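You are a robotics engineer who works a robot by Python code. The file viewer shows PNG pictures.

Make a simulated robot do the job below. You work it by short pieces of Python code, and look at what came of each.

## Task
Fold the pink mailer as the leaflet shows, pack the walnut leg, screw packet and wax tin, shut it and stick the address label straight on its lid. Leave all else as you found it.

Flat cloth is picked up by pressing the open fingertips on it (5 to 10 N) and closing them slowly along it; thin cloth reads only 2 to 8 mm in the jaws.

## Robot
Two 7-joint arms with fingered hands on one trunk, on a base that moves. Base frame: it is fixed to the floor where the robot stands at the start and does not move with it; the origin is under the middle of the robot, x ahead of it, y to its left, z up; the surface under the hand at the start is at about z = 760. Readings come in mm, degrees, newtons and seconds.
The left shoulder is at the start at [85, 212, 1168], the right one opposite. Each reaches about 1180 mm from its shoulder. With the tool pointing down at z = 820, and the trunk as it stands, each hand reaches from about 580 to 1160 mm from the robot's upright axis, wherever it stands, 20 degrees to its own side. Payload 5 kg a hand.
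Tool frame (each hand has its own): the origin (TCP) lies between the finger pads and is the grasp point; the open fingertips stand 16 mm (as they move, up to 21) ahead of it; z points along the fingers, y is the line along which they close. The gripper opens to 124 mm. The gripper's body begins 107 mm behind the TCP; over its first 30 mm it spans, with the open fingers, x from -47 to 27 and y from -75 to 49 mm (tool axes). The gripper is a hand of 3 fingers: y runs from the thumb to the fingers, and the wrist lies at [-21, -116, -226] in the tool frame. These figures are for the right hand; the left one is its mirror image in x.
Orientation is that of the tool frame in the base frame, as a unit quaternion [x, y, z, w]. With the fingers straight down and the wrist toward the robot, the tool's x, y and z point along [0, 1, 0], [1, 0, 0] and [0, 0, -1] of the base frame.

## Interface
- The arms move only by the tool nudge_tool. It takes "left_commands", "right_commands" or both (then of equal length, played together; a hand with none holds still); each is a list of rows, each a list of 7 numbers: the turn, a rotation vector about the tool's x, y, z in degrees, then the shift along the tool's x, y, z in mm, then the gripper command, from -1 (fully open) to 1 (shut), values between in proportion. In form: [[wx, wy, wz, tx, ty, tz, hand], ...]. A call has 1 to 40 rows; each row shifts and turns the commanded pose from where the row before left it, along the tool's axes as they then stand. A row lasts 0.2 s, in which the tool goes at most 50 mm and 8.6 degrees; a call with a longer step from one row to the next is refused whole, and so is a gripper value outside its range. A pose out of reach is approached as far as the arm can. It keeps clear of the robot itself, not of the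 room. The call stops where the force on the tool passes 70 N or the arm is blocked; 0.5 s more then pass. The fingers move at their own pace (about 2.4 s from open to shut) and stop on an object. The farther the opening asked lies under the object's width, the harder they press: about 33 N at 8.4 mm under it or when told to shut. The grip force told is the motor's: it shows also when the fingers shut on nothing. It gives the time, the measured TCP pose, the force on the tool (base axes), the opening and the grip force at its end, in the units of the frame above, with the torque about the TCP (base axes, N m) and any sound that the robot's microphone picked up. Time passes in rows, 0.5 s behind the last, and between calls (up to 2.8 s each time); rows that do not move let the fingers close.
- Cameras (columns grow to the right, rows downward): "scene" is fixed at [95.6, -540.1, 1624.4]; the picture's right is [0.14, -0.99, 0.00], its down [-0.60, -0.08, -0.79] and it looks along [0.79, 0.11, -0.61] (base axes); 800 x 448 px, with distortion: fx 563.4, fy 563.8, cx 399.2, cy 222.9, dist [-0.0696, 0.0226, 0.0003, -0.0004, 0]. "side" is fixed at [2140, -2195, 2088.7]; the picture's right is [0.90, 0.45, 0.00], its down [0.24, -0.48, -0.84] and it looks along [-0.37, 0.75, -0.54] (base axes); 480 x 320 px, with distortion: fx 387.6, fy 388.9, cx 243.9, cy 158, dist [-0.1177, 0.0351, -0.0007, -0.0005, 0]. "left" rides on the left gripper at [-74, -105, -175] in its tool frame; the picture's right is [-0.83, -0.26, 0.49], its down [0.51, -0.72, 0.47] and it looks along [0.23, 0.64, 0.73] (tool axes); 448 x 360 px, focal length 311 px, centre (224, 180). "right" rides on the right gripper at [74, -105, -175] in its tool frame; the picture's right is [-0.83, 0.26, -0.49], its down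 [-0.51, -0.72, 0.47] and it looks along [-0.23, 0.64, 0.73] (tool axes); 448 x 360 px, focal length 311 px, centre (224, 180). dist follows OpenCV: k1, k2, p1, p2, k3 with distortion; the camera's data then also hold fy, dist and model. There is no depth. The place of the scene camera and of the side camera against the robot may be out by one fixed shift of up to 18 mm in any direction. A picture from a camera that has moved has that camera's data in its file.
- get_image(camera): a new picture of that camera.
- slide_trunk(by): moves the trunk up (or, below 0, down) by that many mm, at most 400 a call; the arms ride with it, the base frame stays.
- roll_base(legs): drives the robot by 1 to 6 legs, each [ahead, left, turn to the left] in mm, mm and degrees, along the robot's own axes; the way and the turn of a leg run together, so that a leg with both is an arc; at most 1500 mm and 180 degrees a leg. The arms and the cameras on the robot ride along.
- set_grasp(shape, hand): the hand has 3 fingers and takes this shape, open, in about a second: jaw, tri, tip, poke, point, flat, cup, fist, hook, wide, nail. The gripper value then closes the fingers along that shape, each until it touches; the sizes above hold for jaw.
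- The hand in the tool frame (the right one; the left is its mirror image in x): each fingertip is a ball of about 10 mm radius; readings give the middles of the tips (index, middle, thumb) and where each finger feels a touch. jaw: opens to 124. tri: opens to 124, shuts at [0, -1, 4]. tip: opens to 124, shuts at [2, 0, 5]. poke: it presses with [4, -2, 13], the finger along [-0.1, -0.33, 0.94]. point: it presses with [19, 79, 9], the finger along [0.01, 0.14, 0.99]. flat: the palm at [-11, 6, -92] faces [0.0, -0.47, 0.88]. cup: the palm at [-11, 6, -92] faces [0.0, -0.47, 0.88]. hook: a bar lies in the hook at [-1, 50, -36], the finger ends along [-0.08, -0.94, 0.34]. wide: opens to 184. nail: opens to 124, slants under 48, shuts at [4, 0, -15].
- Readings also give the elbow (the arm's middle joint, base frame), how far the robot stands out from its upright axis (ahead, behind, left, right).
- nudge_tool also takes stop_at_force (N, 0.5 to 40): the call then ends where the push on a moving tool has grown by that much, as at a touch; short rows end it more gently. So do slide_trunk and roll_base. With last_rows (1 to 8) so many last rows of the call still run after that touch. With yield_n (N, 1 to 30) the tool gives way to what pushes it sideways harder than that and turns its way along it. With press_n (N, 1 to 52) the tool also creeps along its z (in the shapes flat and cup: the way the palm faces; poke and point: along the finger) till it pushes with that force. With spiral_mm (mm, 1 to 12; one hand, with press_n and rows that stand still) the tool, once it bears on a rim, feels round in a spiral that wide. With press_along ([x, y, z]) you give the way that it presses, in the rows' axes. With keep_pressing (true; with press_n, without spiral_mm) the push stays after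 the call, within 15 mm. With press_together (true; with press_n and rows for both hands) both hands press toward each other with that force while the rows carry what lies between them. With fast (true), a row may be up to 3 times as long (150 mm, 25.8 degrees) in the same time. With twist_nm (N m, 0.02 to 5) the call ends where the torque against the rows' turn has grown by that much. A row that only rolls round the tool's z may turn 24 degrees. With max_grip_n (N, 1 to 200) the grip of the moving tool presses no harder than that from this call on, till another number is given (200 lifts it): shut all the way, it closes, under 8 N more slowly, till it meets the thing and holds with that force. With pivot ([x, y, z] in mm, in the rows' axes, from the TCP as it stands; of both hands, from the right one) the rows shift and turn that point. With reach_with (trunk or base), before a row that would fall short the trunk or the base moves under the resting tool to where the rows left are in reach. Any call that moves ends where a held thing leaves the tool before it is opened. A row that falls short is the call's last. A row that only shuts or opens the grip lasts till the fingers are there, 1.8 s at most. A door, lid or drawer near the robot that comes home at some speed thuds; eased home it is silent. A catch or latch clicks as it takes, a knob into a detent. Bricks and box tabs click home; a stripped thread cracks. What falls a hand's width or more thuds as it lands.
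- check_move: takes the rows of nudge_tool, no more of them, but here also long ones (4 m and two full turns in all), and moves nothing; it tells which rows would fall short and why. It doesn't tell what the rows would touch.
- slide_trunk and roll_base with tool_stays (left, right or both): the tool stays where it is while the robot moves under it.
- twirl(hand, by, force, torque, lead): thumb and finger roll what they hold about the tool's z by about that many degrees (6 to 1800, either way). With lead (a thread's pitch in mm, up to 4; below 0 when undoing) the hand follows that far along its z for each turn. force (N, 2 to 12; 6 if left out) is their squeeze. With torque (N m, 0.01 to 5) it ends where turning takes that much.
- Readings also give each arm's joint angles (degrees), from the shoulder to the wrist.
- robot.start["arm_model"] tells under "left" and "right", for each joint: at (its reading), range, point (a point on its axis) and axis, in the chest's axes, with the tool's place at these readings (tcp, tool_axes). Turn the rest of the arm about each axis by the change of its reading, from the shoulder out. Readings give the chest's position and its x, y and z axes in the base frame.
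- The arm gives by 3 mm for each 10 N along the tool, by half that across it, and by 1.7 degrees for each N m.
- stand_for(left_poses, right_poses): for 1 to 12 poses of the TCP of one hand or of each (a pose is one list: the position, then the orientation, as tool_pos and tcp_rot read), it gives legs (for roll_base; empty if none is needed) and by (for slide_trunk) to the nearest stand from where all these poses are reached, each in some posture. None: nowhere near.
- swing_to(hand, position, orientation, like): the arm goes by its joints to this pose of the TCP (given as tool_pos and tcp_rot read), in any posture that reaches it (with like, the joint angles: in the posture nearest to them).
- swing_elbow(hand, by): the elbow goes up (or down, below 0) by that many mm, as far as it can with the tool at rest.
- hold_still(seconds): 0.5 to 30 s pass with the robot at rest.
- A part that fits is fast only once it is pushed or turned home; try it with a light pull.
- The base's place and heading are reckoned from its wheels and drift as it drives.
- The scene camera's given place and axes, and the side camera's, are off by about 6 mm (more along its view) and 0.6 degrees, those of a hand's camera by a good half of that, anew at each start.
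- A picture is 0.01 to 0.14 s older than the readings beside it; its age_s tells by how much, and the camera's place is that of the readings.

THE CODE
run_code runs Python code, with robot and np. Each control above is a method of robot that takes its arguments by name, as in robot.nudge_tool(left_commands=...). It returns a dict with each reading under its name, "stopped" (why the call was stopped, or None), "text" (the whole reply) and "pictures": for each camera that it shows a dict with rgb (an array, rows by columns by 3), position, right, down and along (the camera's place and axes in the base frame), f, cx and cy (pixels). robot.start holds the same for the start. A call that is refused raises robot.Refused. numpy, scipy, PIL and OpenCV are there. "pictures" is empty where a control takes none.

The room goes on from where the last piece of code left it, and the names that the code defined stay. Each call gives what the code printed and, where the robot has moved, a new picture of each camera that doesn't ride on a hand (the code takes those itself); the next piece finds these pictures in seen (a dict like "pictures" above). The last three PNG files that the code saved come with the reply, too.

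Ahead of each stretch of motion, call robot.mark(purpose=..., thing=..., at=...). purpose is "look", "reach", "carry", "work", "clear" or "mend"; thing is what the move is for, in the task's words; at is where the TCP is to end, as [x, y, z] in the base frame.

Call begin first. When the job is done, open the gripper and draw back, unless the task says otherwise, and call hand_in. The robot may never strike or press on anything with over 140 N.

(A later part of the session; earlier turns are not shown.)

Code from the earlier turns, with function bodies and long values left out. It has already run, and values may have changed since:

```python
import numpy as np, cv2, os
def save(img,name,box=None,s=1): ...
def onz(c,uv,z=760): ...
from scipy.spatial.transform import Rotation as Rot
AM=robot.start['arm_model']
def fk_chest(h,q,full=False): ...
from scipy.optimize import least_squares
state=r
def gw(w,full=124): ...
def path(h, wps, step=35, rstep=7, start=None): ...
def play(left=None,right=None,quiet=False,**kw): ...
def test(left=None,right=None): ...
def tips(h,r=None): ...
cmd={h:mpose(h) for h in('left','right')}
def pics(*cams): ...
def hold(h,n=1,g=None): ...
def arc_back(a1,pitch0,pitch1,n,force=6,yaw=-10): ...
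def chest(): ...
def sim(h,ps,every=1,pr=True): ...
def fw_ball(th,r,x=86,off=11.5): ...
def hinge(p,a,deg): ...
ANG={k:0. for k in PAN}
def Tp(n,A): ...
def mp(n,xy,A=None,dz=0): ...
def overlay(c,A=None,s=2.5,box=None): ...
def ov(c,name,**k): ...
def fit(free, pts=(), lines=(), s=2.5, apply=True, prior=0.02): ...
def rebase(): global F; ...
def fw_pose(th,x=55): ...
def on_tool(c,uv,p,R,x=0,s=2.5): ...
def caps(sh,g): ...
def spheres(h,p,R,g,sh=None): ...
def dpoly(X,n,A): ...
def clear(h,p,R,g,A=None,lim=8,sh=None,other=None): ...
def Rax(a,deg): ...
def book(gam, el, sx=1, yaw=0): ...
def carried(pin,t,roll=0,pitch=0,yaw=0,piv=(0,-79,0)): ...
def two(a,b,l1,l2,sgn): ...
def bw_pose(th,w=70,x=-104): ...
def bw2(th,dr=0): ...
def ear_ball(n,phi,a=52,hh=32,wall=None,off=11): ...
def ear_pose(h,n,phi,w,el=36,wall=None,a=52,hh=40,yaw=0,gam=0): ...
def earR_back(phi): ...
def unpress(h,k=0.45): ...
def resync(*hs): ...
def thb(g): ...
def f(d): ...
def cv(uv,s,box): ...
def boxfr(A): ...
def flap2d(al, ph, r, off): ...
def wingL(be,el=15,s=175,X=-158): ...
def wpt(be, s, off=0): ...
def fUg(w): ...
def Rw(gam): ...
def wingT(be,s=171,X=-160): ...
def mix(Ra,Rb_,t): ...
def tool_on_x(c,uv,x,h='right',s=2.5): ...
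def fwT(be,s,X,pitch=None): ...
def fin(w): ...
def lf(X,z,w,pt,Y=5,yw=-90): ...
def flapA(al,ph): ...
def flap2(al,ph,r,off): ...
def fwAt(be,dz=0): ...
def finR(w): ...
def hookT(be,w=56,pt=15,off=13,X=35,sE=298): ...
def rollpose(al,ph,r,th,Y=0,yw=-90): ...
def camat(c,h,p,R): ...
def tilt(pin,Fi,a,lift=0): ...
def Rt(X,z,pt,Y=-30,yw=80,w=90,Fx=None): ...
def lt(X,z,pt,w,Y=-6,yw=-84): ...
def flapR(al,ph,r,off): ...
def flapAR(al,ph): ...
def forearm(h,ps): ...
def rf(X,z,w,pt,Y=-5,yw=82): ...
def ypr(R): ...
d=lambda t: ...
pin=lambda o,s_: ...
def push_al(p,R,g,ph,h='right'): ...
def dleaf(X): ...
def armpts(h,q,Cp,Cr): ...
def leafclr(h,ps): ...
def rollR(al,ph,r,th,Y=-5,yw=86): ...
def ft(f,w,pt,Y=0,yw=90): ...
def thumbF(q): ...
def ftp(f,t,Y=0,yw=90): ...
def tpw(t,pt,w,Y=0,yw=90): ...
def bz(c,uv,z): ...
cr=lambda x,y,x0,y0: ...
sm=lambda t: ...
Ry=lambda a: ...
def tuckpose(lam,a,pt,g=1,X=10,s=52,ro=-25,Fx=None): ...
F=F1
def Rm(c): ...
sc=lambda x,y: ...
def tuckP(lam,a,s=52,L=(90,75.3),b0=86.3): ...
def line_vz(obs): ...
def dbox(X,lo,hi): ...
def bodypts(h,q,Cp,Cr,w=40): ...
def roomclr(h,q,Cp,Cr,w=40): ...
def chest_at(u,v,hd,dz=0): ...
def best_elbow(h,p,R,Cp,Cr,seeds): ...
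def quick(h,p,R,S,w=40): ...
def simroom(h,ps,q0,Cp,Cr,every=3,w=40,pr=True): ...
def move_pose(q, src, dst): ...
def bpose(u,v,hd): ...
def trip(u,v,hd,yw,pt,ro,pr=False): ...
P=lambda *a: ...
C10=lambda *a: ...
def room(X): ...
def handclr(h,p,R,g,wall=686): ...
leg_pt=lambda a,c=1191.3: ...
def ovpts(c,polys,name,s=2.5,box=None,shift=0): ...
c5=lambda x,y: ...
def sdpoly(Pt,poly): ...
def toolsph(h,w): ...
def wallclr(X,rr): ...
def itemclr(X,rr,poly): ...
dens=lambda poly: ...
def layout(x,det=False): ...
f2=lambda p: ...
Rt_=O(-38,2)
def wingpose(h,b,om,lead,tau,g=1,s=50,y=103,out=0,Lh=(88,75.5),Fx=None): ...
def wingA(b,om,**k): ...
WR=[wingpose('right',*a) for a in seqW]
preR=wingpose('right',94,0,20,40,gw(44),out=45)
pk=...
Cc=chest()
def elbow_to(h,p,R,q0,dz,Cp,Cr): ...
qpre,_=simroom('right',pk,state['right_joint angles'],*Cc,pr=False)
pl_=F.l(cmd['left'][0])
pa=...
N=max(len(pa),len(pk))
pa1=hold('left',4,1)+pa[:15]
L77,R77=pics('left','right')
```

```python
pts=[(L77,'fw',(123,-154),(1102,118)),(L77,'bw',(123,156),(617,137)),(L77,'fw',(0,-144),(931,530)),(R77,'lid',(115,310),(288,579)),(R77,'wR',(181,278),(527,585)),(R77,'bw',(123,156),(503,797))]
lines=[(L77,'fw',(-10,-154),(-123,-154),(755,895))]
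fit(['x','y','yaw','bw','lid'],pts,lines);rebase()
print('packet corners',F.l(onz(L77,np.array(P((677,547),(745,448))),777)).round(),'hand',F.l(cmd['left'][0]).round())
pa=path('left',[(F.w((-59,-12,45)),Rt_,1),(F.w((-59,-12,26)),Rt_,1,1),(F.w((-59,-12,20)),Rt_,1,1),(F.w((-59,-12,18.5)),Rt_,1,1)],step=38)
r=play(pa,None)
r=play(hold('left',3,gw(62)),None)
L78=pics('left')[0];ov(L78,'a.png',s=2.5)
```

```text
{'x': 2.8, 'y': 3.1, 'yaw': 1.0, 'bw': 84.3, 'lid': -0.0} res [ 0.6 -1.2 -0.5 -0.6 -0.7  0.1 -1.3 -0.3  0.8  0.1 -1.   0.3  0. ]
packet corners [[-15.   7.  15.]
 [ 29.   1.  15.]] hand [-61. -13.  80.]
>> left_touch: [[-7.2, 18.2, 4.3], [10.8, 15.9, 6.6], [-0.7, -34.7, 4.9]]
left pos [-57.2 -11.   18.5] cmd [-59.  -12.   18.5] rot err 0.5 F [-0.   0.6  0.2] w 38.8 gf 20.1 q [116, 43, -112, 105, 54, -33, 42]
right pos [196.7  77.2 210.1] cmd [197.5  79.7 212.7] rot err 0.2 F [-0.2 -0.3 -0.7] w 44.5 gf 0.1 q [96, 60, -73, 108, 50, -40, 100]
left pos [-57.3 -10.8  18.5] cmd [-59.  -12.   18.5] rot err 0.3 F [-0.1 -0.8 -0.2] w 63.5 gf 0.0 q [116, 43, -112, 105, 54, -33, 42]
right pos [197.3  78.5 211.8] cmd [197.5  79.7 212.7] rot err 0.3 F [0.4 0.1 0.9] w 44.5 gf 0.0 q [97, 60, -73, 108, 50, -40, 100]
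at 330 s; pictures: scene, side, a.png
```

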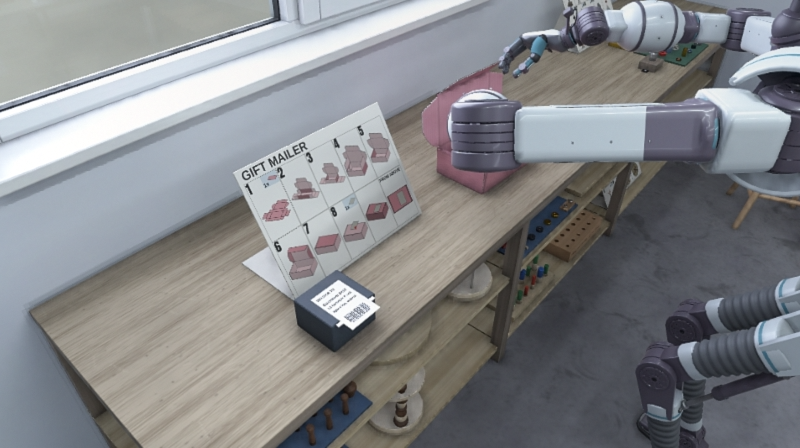

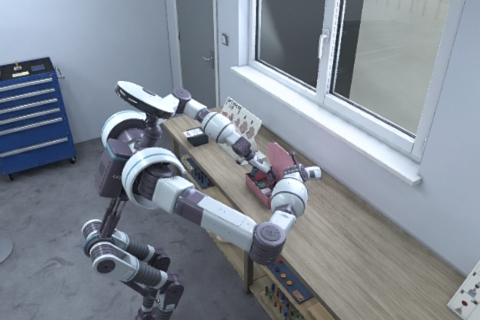

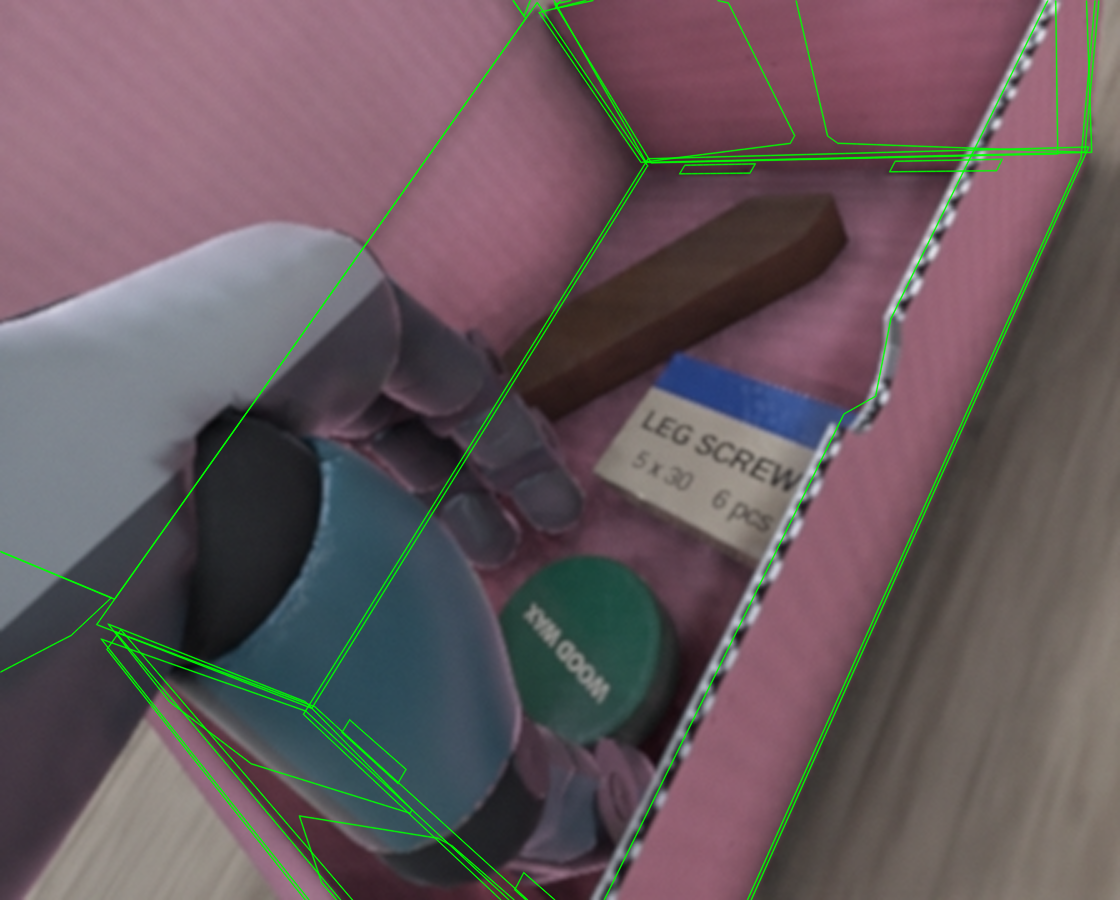

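```python
LH=(86.6,75.6);b0=95.5
preL=wingpose('left',b0,0,20,40,gw(44),out=45,Lh=LH)
pa=path('left',[(F.w((-60,-13.5,36)),Rt_,gw(62)),(F.w((-60,-14,72)),Rt_),(F.w((-66,-16,108)),Rt_),(F.w((-135,-12,165)),mix(Rt_,preL[1],.5),gw(44)),(F.w((-205,40,210)),mix(Rt_,preL[1],.9)),preL],step=38,rstep=7.5)
print(len(pa),[clear('left',*q,None,12) for q in pa[1:]]);q_,m2=simroom('left',pa,state['left_joint angles'],*chest(),w=44,every=99);print(m2)
robot.mark(purpose='reach',thing='mailer lid wings',at=list(map(float,preL[0])))
r=play(pa,None)
L79,R79=pics('left','right');ov(L79,'a.png',s=2.5);ov(R79,'b.png',s=2.5)
```

```text
16 [{}, {}, {}, {}, {}, {}, {}, {}, {}, {}, {}, {}, {}, {}, {}]
   0 [1543.0, 278.0, 798.0] [118, 44, -112, 106, 55, -35, 42] 0.0 elbow [1089.0, -1.0, 1189.0] {}
   15 [1409.0, 386.0, 975.0] [116, 61, -96, 103, 63, -30, 95] 0.0 elbow [990.0, -106.0, 1190.0] {'leaf': 13}
{'leaf': 13, 'gus': 94, 'sill': 209, 'wall': 251, 'bench': 74, 'disp': 265}
left pos [-197.8   87.5  213.5] cmd [-198.8   88.5  212.8] rot err 0.2 F [-0.3  0.   0.1] w 43.8 gf 0.0 q [116, 62, -96, 103, 63, -30, 95]
right pos [196.8  76.9 212.6] cmd [197.5  79.7 212.7] rot err 0.4 F [ 0.3 -0.6  0.3] w 44.5 gf 0.0 q [97, 60, -73, 108, 51, -40, 100]
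at 334 s; pictures: scene, side, a.png, b.png
```

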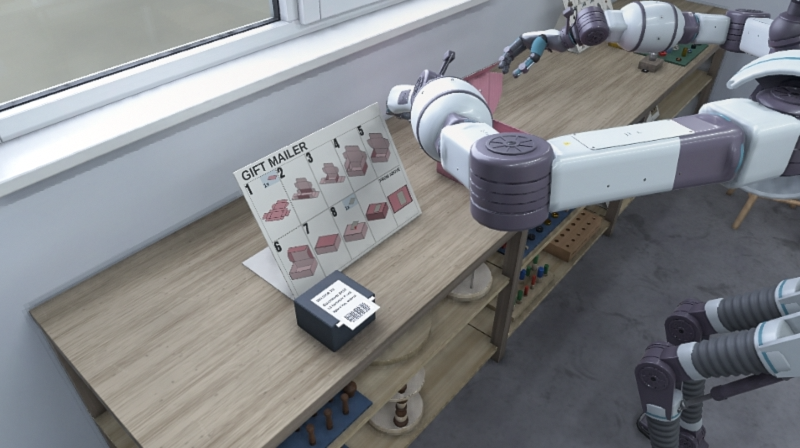

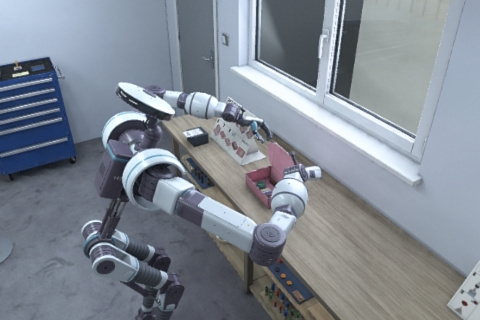

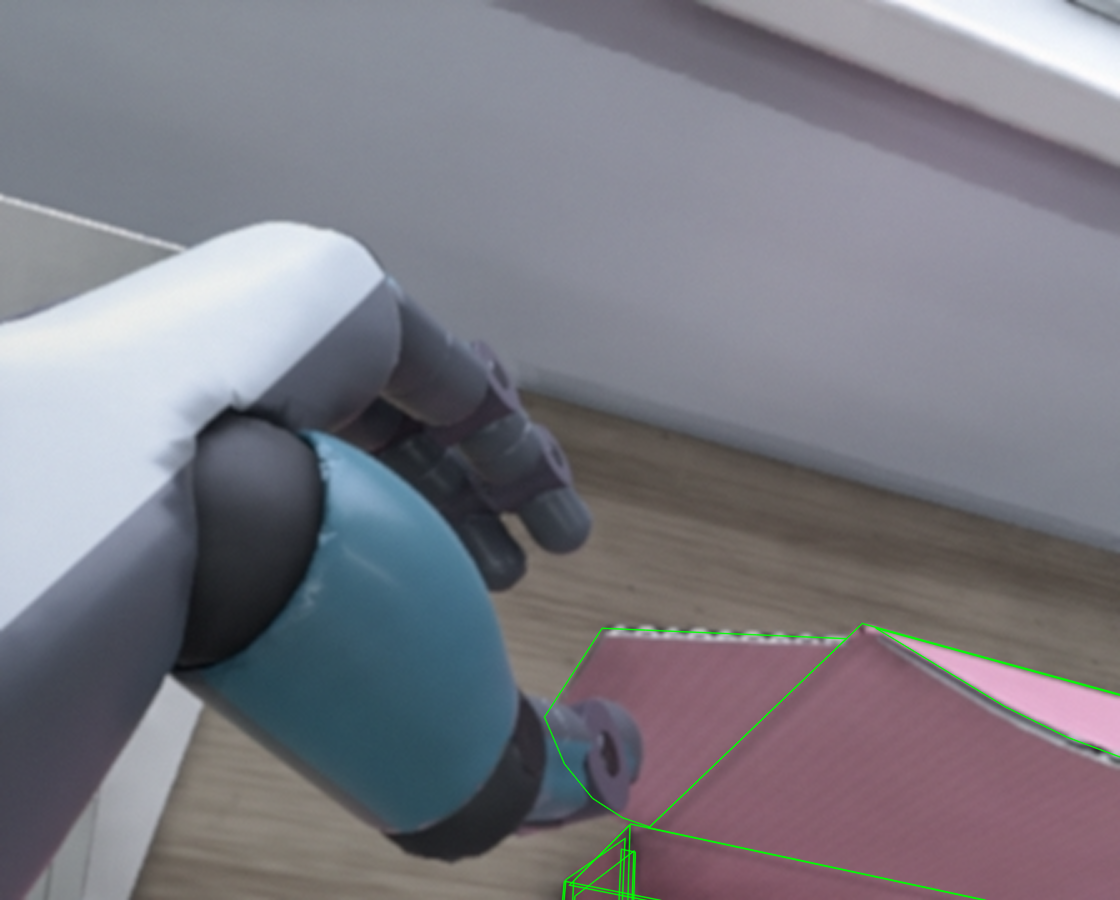

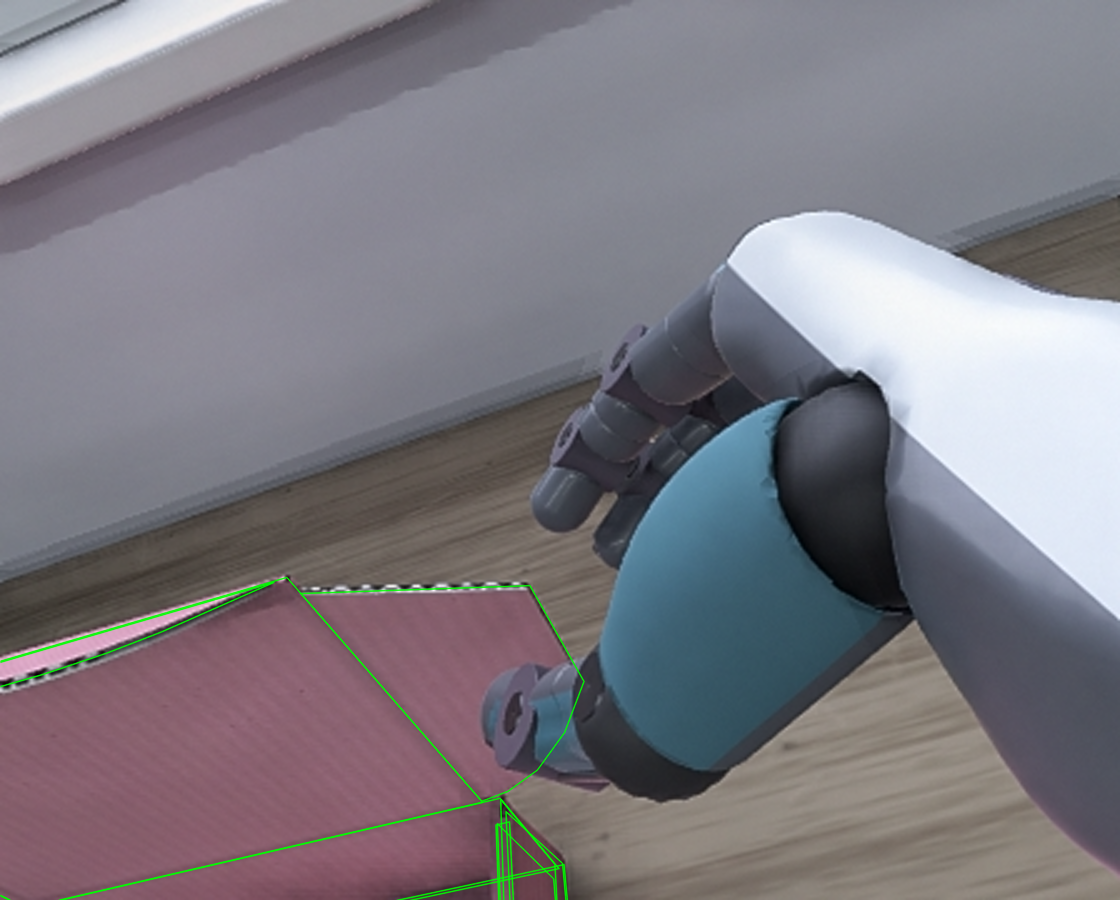

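```python
seqW=[(95,4,23,40),(94,10,27,40),(93,17,28,40),(92,26,27,40),(92,37,22,40),(91,49,14,40),(90,61,4,40),(89,72,-6,40),(88,82,-14,40),(87,91,-21,40),(80,92,-22,42),(72,92,-23,45),(64,92,-24,48),(56,92,-25,51),(48,92,-26,54)]
app=lambda h:[wingpose(h,b0,0,20,40,g,out=o,Lh=LH) for o,g in((24,gw(40)),(8,gw(30)),(0,gw(20)),(0,1),(0,1),(0,1),(0,1))]
WL=[wingpose('left',*a,Lh=LH) for a in seqW];WR=[wingpose('right',*a,Lh=LH) for a in seqW]
q_,m2=simroom('left',app('left')+WL,state['left_joint angles'],*chest(),w=10,every=3);print(m2)
test(app('left')+WL,app('right')+WR)
print([clear('right',*q,None,5) for q in app('right')[:3]])
```

```text
0 [1425.0, 390.0, 961.0] [115, 60, -96, 103, 60, -30, 98] 0.0 elbow [997.0, -95.0, 1177.0] {'leaf': 20}
   3 [1442.0, 394.0, 945.0] [113, 58, -95, 102, 56, -30, 101] 0.0 elbow [1007.0, -82.0, 1168.0] {'leaf': 30}
   6 [1442.0, 394.0, 945.0] [113, 58, -95, 102, 56, -30, 101] 0.0 elbow [1007.0, -82.0, 1168.0] {'leaf': 30}
   9 [1443.0, 374.0, 946.0] [106, 56, -88, 114, 25, -61, 138] 0.0 elbow [1017.0, -75.0, 1132.0] {'leaf': 62}
   12 [1457.0, 346.0, 946.0] [104, 49, -87, 119, 18, -86, 154] 0.0 elbow [1057.0, -39.0, 1110.0] {}
   15 [1482.0, 327.0, 944.0] [102, 45, -88, 121, 13, -96, 160] 0.0 elbow [1085.0, -18.0, 1094.0] {}
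   18 [1490.0, 299.0, 925.0] [98, 43, -94, 123, -4, -101, 168] 0.0 elbow [1093.0, -21.0, 1065.0] {}
   21 [1489.0, 271.0, 885.0] [87, 42, -97, 120, -31, -102, 171] 0.0 elbow [1098.0, -51.0, 998.0] {}
{'leaf': 20, 'gus': 102, 'sill': 219, 'wall': 260, 'bench': 79, 'disp': 178}
check(22 rows): every row is in reach
left fingertips at the last pose, as now bent (base frame): [[1389.0, -543.0, 900.0], [1381.0, -542.0, 878.0], [1423.0, -594.0, 875.0]]
right fingertips at the last pose, as now bent (base frame): [[1617.0, -706.0, 901.0], [1622.0, -713.0, 877.0], [1559.0, -690.0, 874.0]]
[{}, {}, {'middle/wR': 4}]
at 334 s; pictures: scene, side
```

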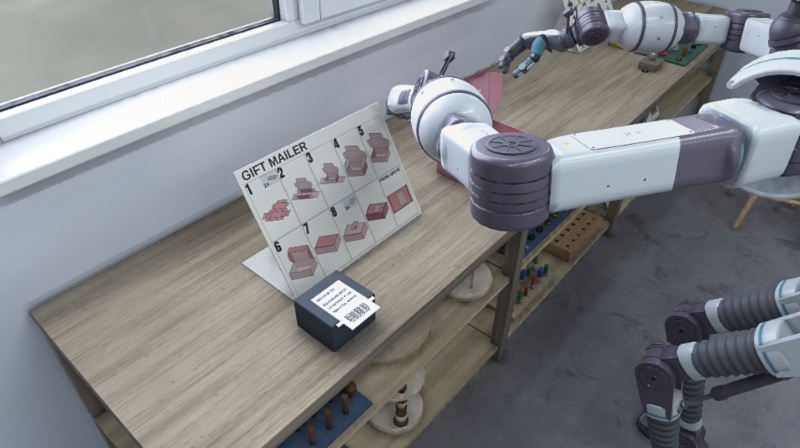

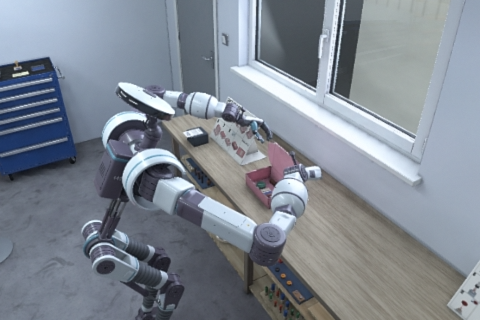

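```python
robot.mark(purpose='reach',thing='mailer lid wings',at=list(map(float,app('right')[-1][0])))
r=play(app('left'),app('right'),max_grip_n=30);print(r['left_fingertips'],r['right_fingertips'],tips('left').round(),tips('right').round())
L80,R80=pics('left','right');ov(L80,'a.png',s=2);ov(R80,'b.png',s=2)
```

```text
>> left_touch: [[-7.1, -3.1, 2.9], [16.9, -0.1, 3.7], [-0.7, -6.2, 4.1]]
>> right_touch: [[3.4, -0.9, 2.7], [-16.0, 1.7, 2.9], [0.4, -3.8, 3.9]]
left pos [-164.    98.   181.1] cmd [-166.4   97.5  182.9] rot err 0.4 F [2.2 0.3 0.4] w 0.0 gf 29.6 q [114, 58, -96, 102, 56, -30, 102]
right pos [164.   97.3 182.9] cmd [166.4  97.5 182.9] rot err 0.3 F [-3.6  0.8  1.2] w 1.7 gf 30.3 q [97, 55, -73, 105, 51, -41, 98]
[[-7.2, 3.2, 4.0], [16.3, 6.2, 4.7], [-0.2, -13.8, 2.4]] [[4.0, 6.2, 2.4], [-14.3, 9.1, 4.4], [-0.5, -10.7, 2.1]] [[-158.  104.  184.]
 [-173.  100.  165.]
 [-158.   86.  181.]] [[162. 105. 184.]
 [173. 103. 169.]
 [159.  88. 182.]]
at 337 s; pictures: scene, side, a.png, b.png
```

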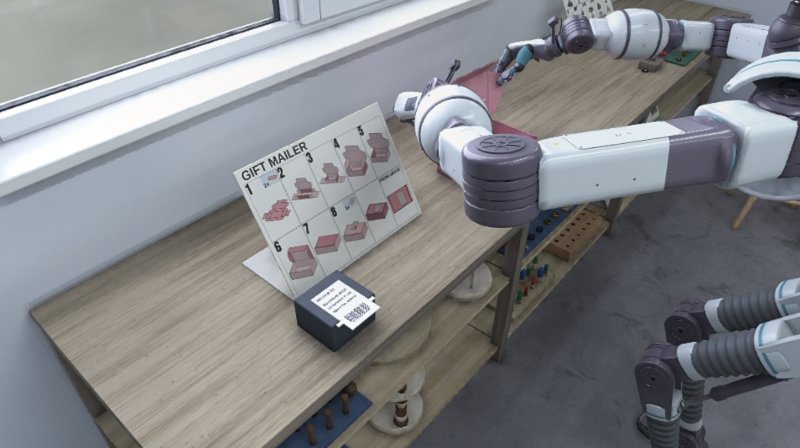

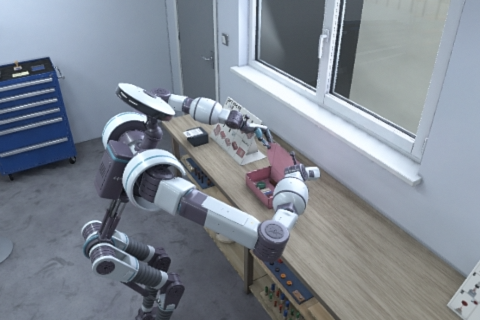

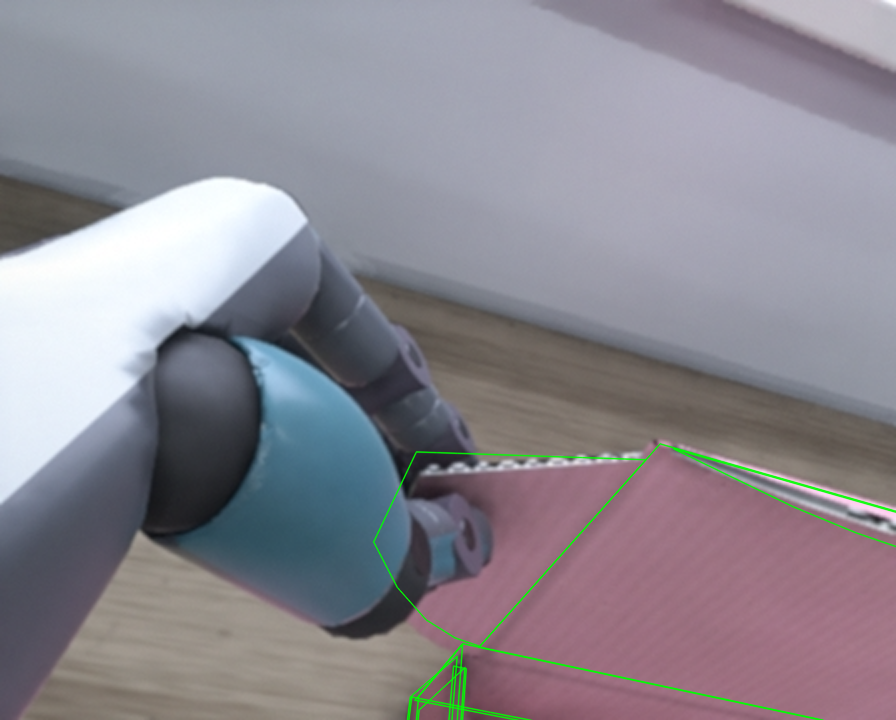

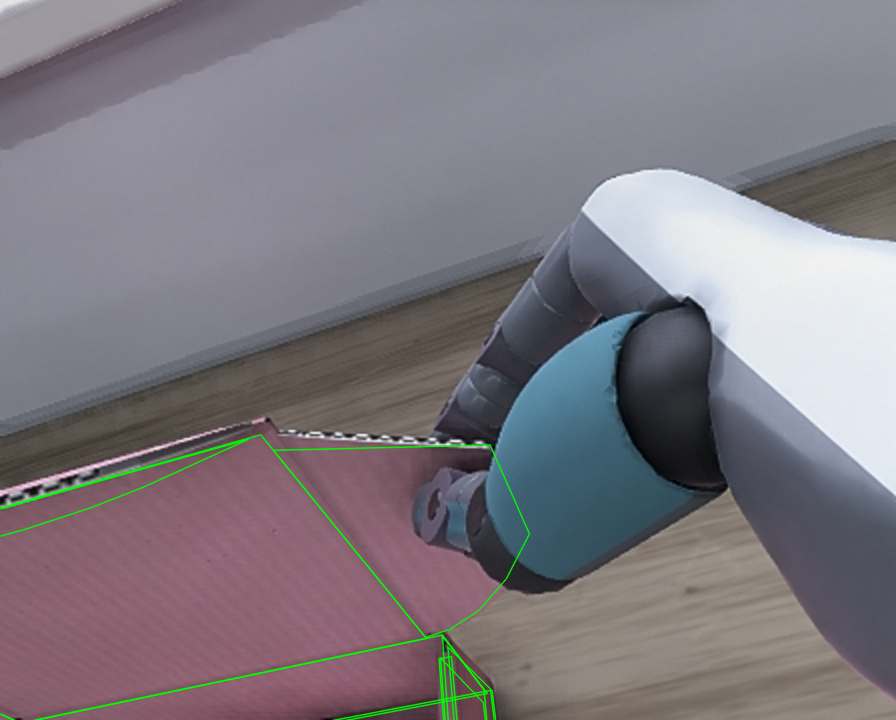

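```python
seqW=[(95,9,18,40),(94,14,21,40),(93,20,23,40),(92,27,24,40),(92,36,22,40),(91,47,15,40),(90,58,7,40),(89,69,-2,40),(88,81,-12,40),(87,91,-21,40),(80,92,-22,42),(72,92,-23,45),(64,92,-24,48),(56,92,-25,51),(48,92,-26,54)]
WL=[wingpose('left',*a,Lh=LH,s=49) for a in seqW];WR=[wingpose('right',*a,Lh=LH,s=49) for a in seqW]
robot.mark(purpose='work',thing='mailer lid wings',at=list(map(float,WR[9][0])))
r=play(WL[:6],WR[:6]);print(tips('left').round(),tips('right').round())
ANG.update(wingA(91,50));L81,R81=pics('left','right');ov(L81,'a.png',s=2);ov(R81,'b.png',s=2)
```

```text
>> left_touch: [[-6.8, -2.5, 2.8], [16.4, 1.8, 3.1], [-0.1, -5.3, 4.5]]
>> right_touch: [[9.0, -1.5, 3.3], [-15.5, 3.6, 3.3], [0.3, -3.1, 4.1]]
left pos [-151.6   53.   184.7] cmd [-149.8   52.1  184.1] rot err 0.2 F [-2.  -0.2 -1. ] w 0.0 gf 29.9 q [104, 50, -87, 119, 18, -84, 153]
right pos [150.1  53.6 184.2] cmd [149.8  52.1 184.1] rot err 0.5 F [ 3.6 -0.2  3.7] w 1.2 gf 30.1 q [90, 44, -70, 119, 12, -92, 145]
[[-151.   62.  189.]
 [-161.   51.  171.]
 [-141.   49.  182.]] [[150.  63. 188.]
 [162.  53. 170.]
 [141.  50. 181.]]
at 338 s; pictures: scene, side, a.png, b.png
```

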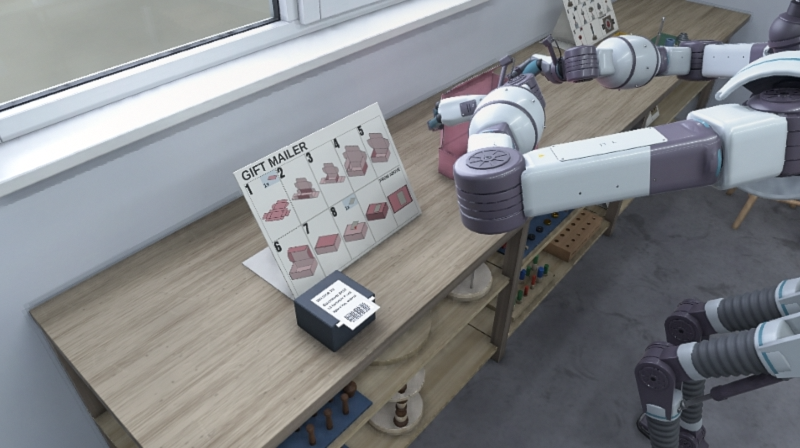

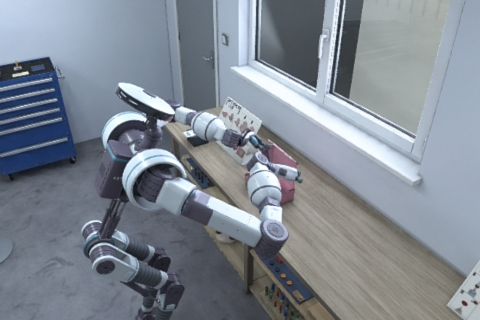

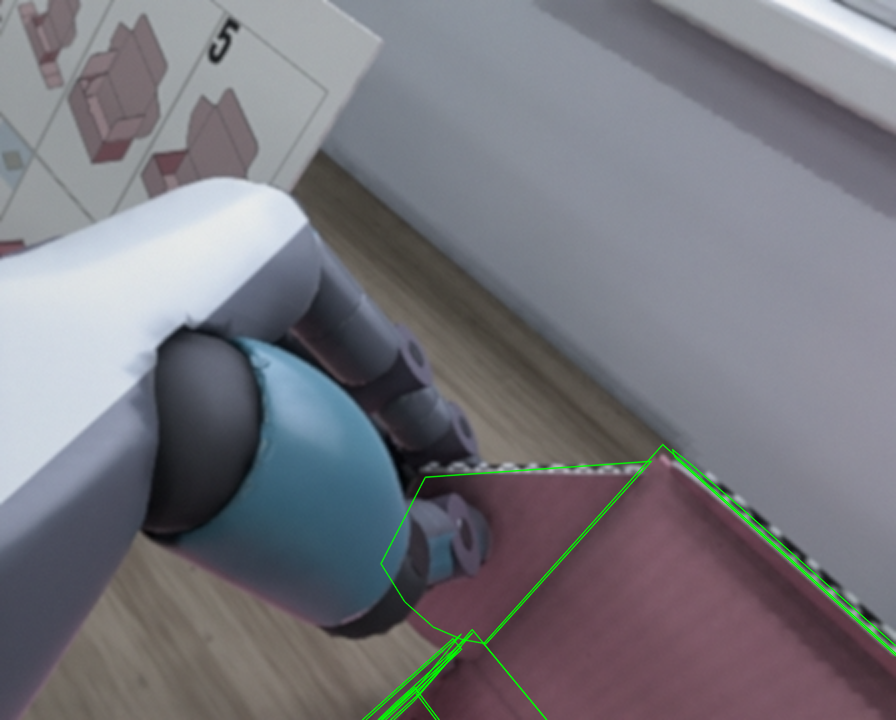

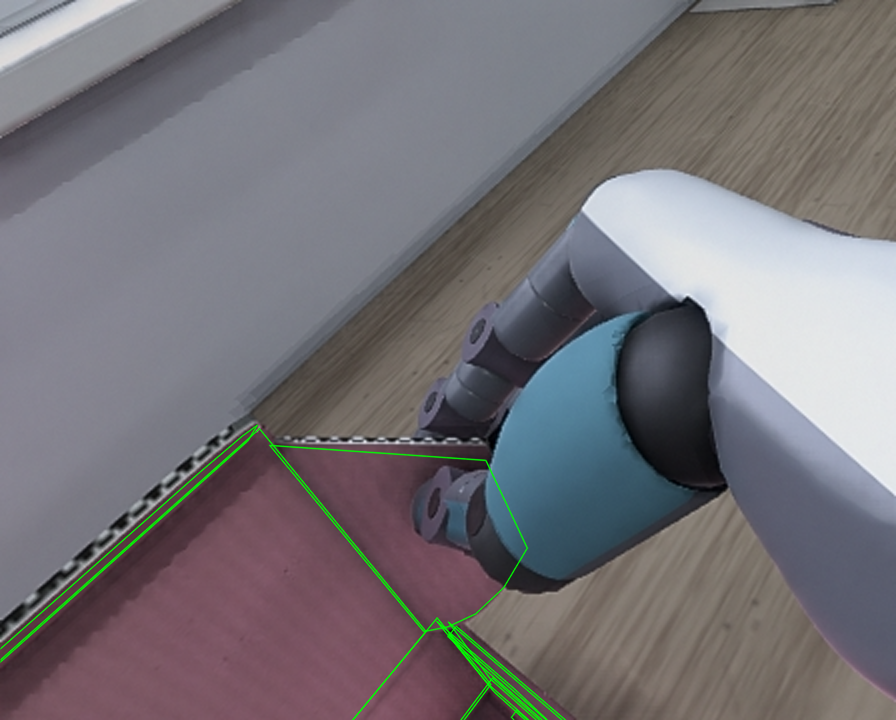

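```python
r=play(WL[6:10],WR[6:10],max_grip_n=15);print(tips('left').round(),tips('right').round(),r['left_ft_torque'],r['right_ft_torque'])
ANG.update(wingA(87,90));L82,R82,S82=pics('left','right','scene');ov(L82,'a.png',s=2.5);ov(R82,'b.png',s=2.5)
```

```text
>> left_touch: [[-10.3, -0.7, 6.0], [13.9, -4.9, 5.9], [0.0, -5.9, 1.4]]
>> right_touch: [[8.8, 3.9, 6.2], [-14.4, -1.9, 5.5], [0.4, -3.3, 1.4]]
left pos [-119.1   32.2  182.2] cmd [-115.5   31.3  180.7] rot err 0.5 F [-5.  -0.6  0.2] w 0.0 gf 14.9 q [99, 43, -85, 121, 11, -99, 160]
right pos [118.1  31.9 182.8] cmd [115.5  31.3 180.7] rot err 0.8 F [6.1 0.7 2.6] w 2.1 gf 15.2 q [89, 37, -73, 120, 4, -105, 152]
[[-123.   43.  187.]
 [-124.   28.  167.]
 [-105.   31.  181.]] [[124.  43. 186.]
 [126.  28. 169.]
 [107.  32. 183.]] [0.01, -0.07, 0.2] [0.08, -0.02, -0.24]
at 340 s; pictures: scene, side, a.png, b.png
```

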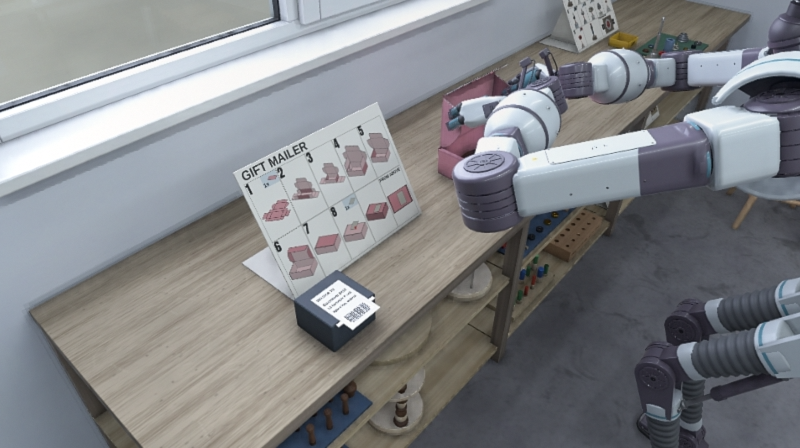

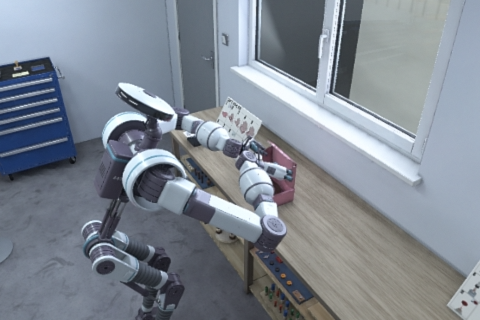

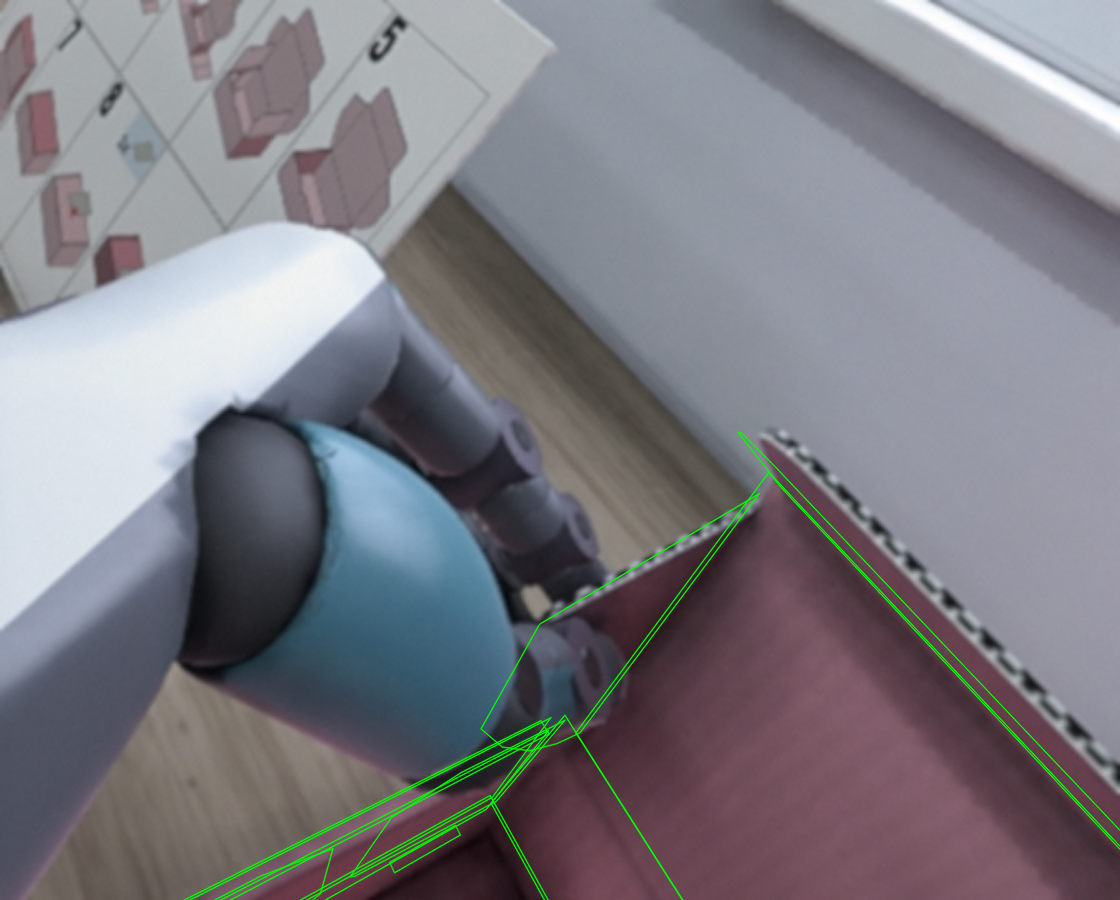

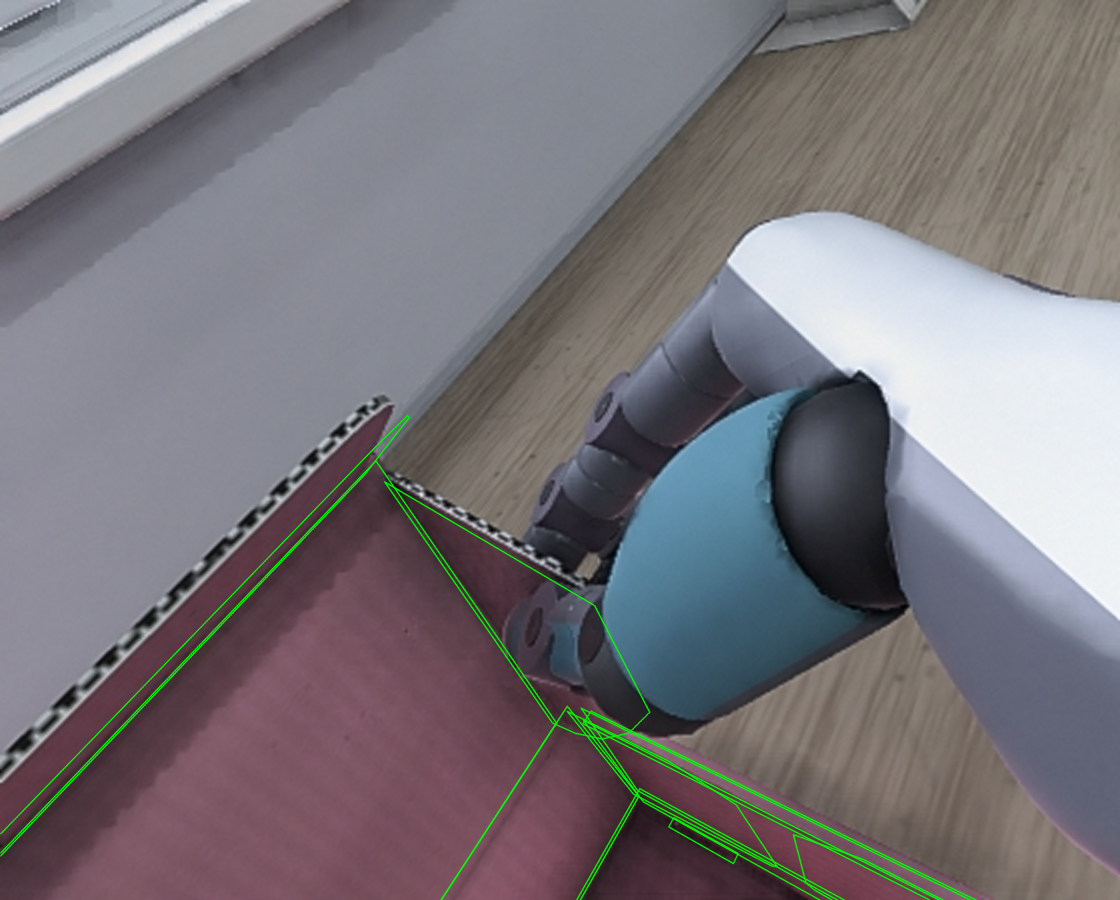

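```python
pts=[(L82,'base',(-119,78),(490,830)),(L82,'wL',(-115,302),(757,508)),(L82,'wL',(-181,278),(545,614)),(L82,'tuck',(-94,380),(785,436)),
(R82,'base',(119,78),(640,795)),(R82,'wR',(115,302),(390,477)),(R82,'wR',(181,278),(590,584)),(R82,'tuck',(94,380),(372,402))]
lines=[(L82,'bw',(-100,156),(100,156),(630,840)),(R82,'bw',(-100,156),(100,156),(490,815)),(L82,'sL',(-202,-70),(-202,70),(250,878)),(R82,'sR',(202,-70),(202,70),(850,822)),(L82,'tuck',(-90,380),(90,380),(1050,700)),(R82,'tuck',(-90,380),(90,380),(100,680))]
fit(['x','y','yaw','bw','lid','wL','wR','tuck'],pts,lines)
ov(L82,'a.png',s=2.5);ov(R82,'b.png',s=2.5);ov(S82,'c.png',s=4,box=(370,30,640,230))
print(mp('bw',(0,156)).round(1),180-ANG['bw']-ANG['lid'])
```

```text
{'x': 4.2, 'y': -3.4, 'yaw': 0.8, 'bw': 84.5, 'lid': 7.1, 'wL': 84.9, 'wR': 89.5, 'tuck': 49.3} res [-0.  -3.3  2.3 -2.3 -5.9  0.7  9.8 10.8  0.   1.4 -0.9 -1.8  3.4  0.8
 -3.   3.7  0.4 -3.8 -1.6  0.1 -1.1  0.6]
[[ 3.1 82.  75.7]] 88.4480515605202
at 340 s; pictures: a.png, b.png, c.png
```

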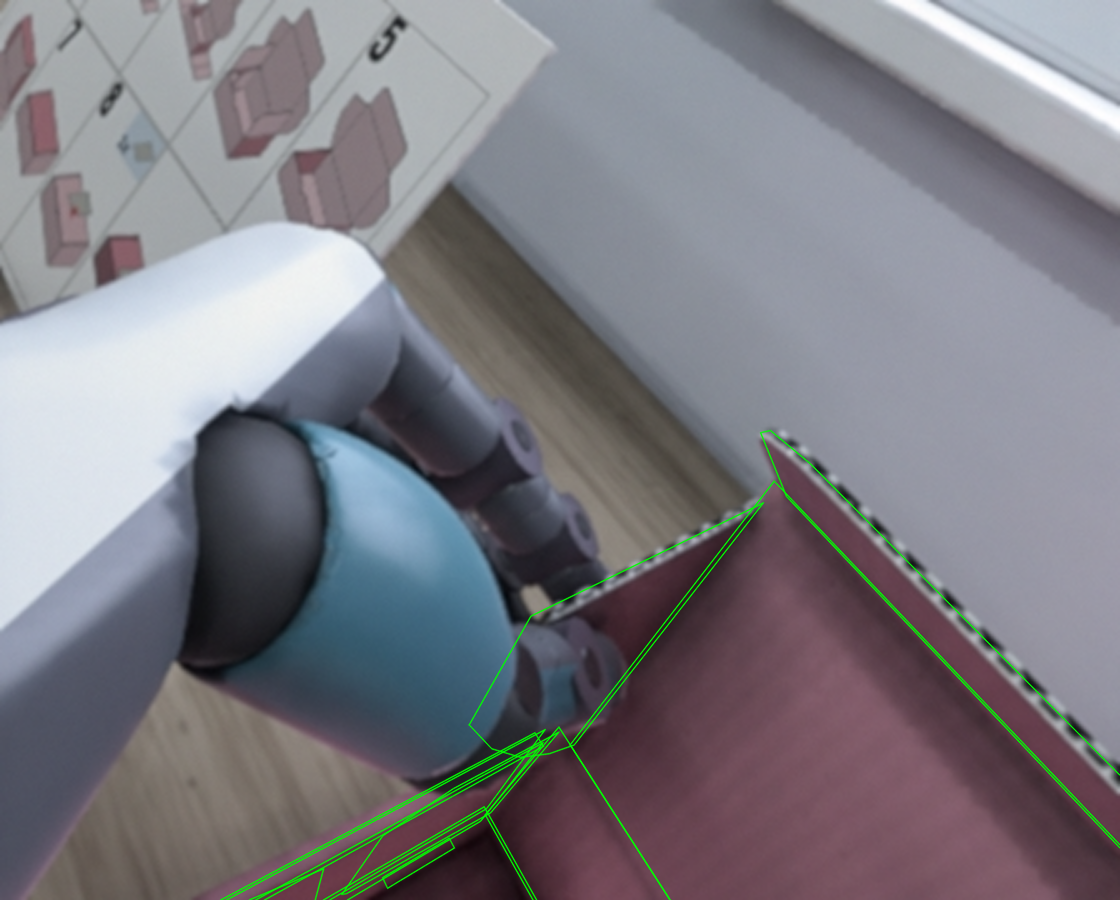

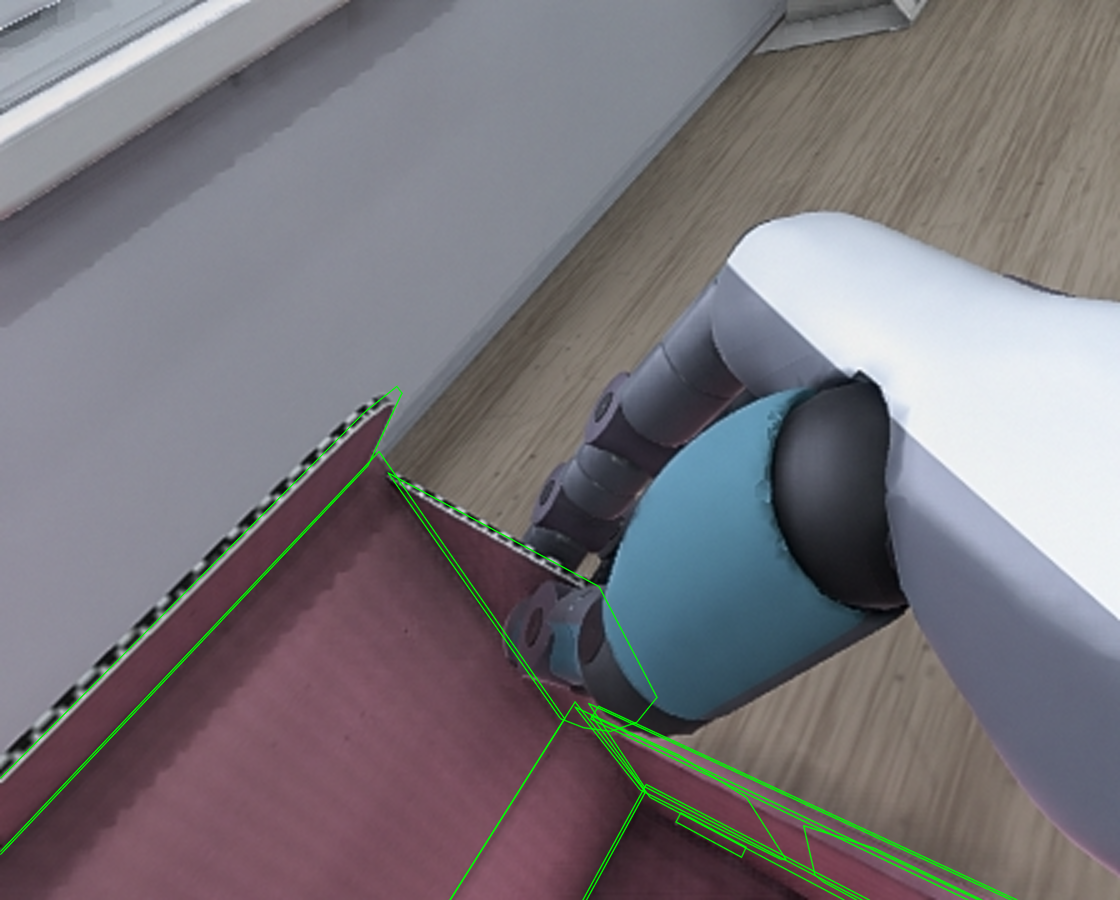

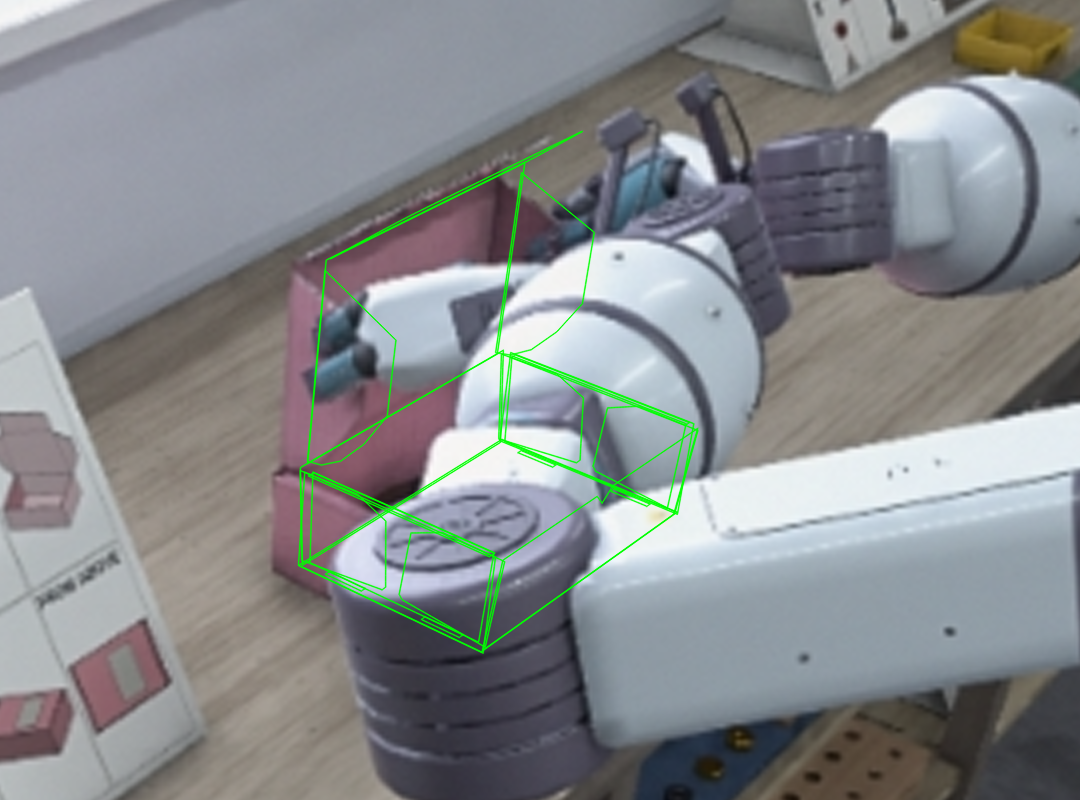

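```python
rebase();LH=(85.5,75.7)
print(F.l(cmd['left'][0]).round(1),F.l(wingpose('left',88.4,90,-21,40,Lh=LH,s=48,y=104)[0]).round(1),F.l(cmd['right'][0]).round(1),F.l(wingpose('right',88.4,90,-21,40,Lh=LH,s=48,y=104)[0]).round(1))
seq2=[(85,94,-23,41),(79,95,-24,42),(73,95,-24,44),(67,95,-24,46),(61,94,-24,48),(55,94,-25,51),(48,93,-26,54)]
WL=[wingpose('left',*a,Lh=LH,s=48,y=104) for a in seq2];WR=[wingpose('right',*a,Lh=LH,s=48,y=104) for a in seq2]
print(clear('right',*WR[-1],wingA(48,90,tuck=50),15,other=('left',*WL[-1])));test(WL,WR)
robot.mark(purpose='work',thing='mailer lid',at=list(map(float,WR[-1][0])))
r=play(WL[:4],WR[:4]);print(tips('left').round(),tips('right').round())
ANG.update(wingA(67,90));L83,R83,S83=pics('left','right','scene');ov(L83,'a.png',s=2.5);ov(R83,'b.png',s=2.5);save(S83,'c.png',(420,50,560,200),7)
```

```text
[-119.2   36.4  180.7] [-116.3   33.8  183.2] [111.8  33.3 180.7] [116.3  33.8 183.2]
{'index/wR': -8, 'middle/wR': 0, 'thumb/wR': -5, 'wrist/hand': -17}
check(7 rows): every row is in reach
left fingertips at the last pose, as now bent (base frame): [[1405.0, -570.0, 896.0], [1397.0, -573.0, 873.0], [1413.0, -587.0, 884.0]]
right fingertips at the last pose, as now bent (base frame): [[1599.0, -703.0, 895.0], [1598.0, -711.0, 873.0], [1580.0, -701.0, 885.0]]
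>> left_touch: [[-11.4, 2.2, 7.3], [12.8, -6.1, 4.6], [0.2, -7.2, 1.6]]
>> right_touch: [[10.9, 4.0, 7.3], [-12.9, -1.6, 6.2], [-0.4, -2.6, 1.2]]
left pos [-115.2   -1.2  159.7] cmd [-112.    -1.3  157.2] rot err 1.1 F [-7.2 -2.1  4.3] w 0.0 gf 16.1 q [83, 41, -80, 123, -17, -104, 161]
right pos [114.9  -2.2 161.7] cmd [112.   -1.3 157.2] rot err 0.9 F [ 5.6 -1.3  7.6] w 0.6 gf 14.8 q [76, 37, -72, 122, -22, -103, 154]
[[-120.    8.  167.]
 [-121.   -3.  145.]
 [-101.   -2.  159.]] [[121.   8. 168.]
 [123.  -2. 147.]
 [104.  -2. 162.]]
at 341 s; pictures: scene, side, a.png, b.png, c.png
```

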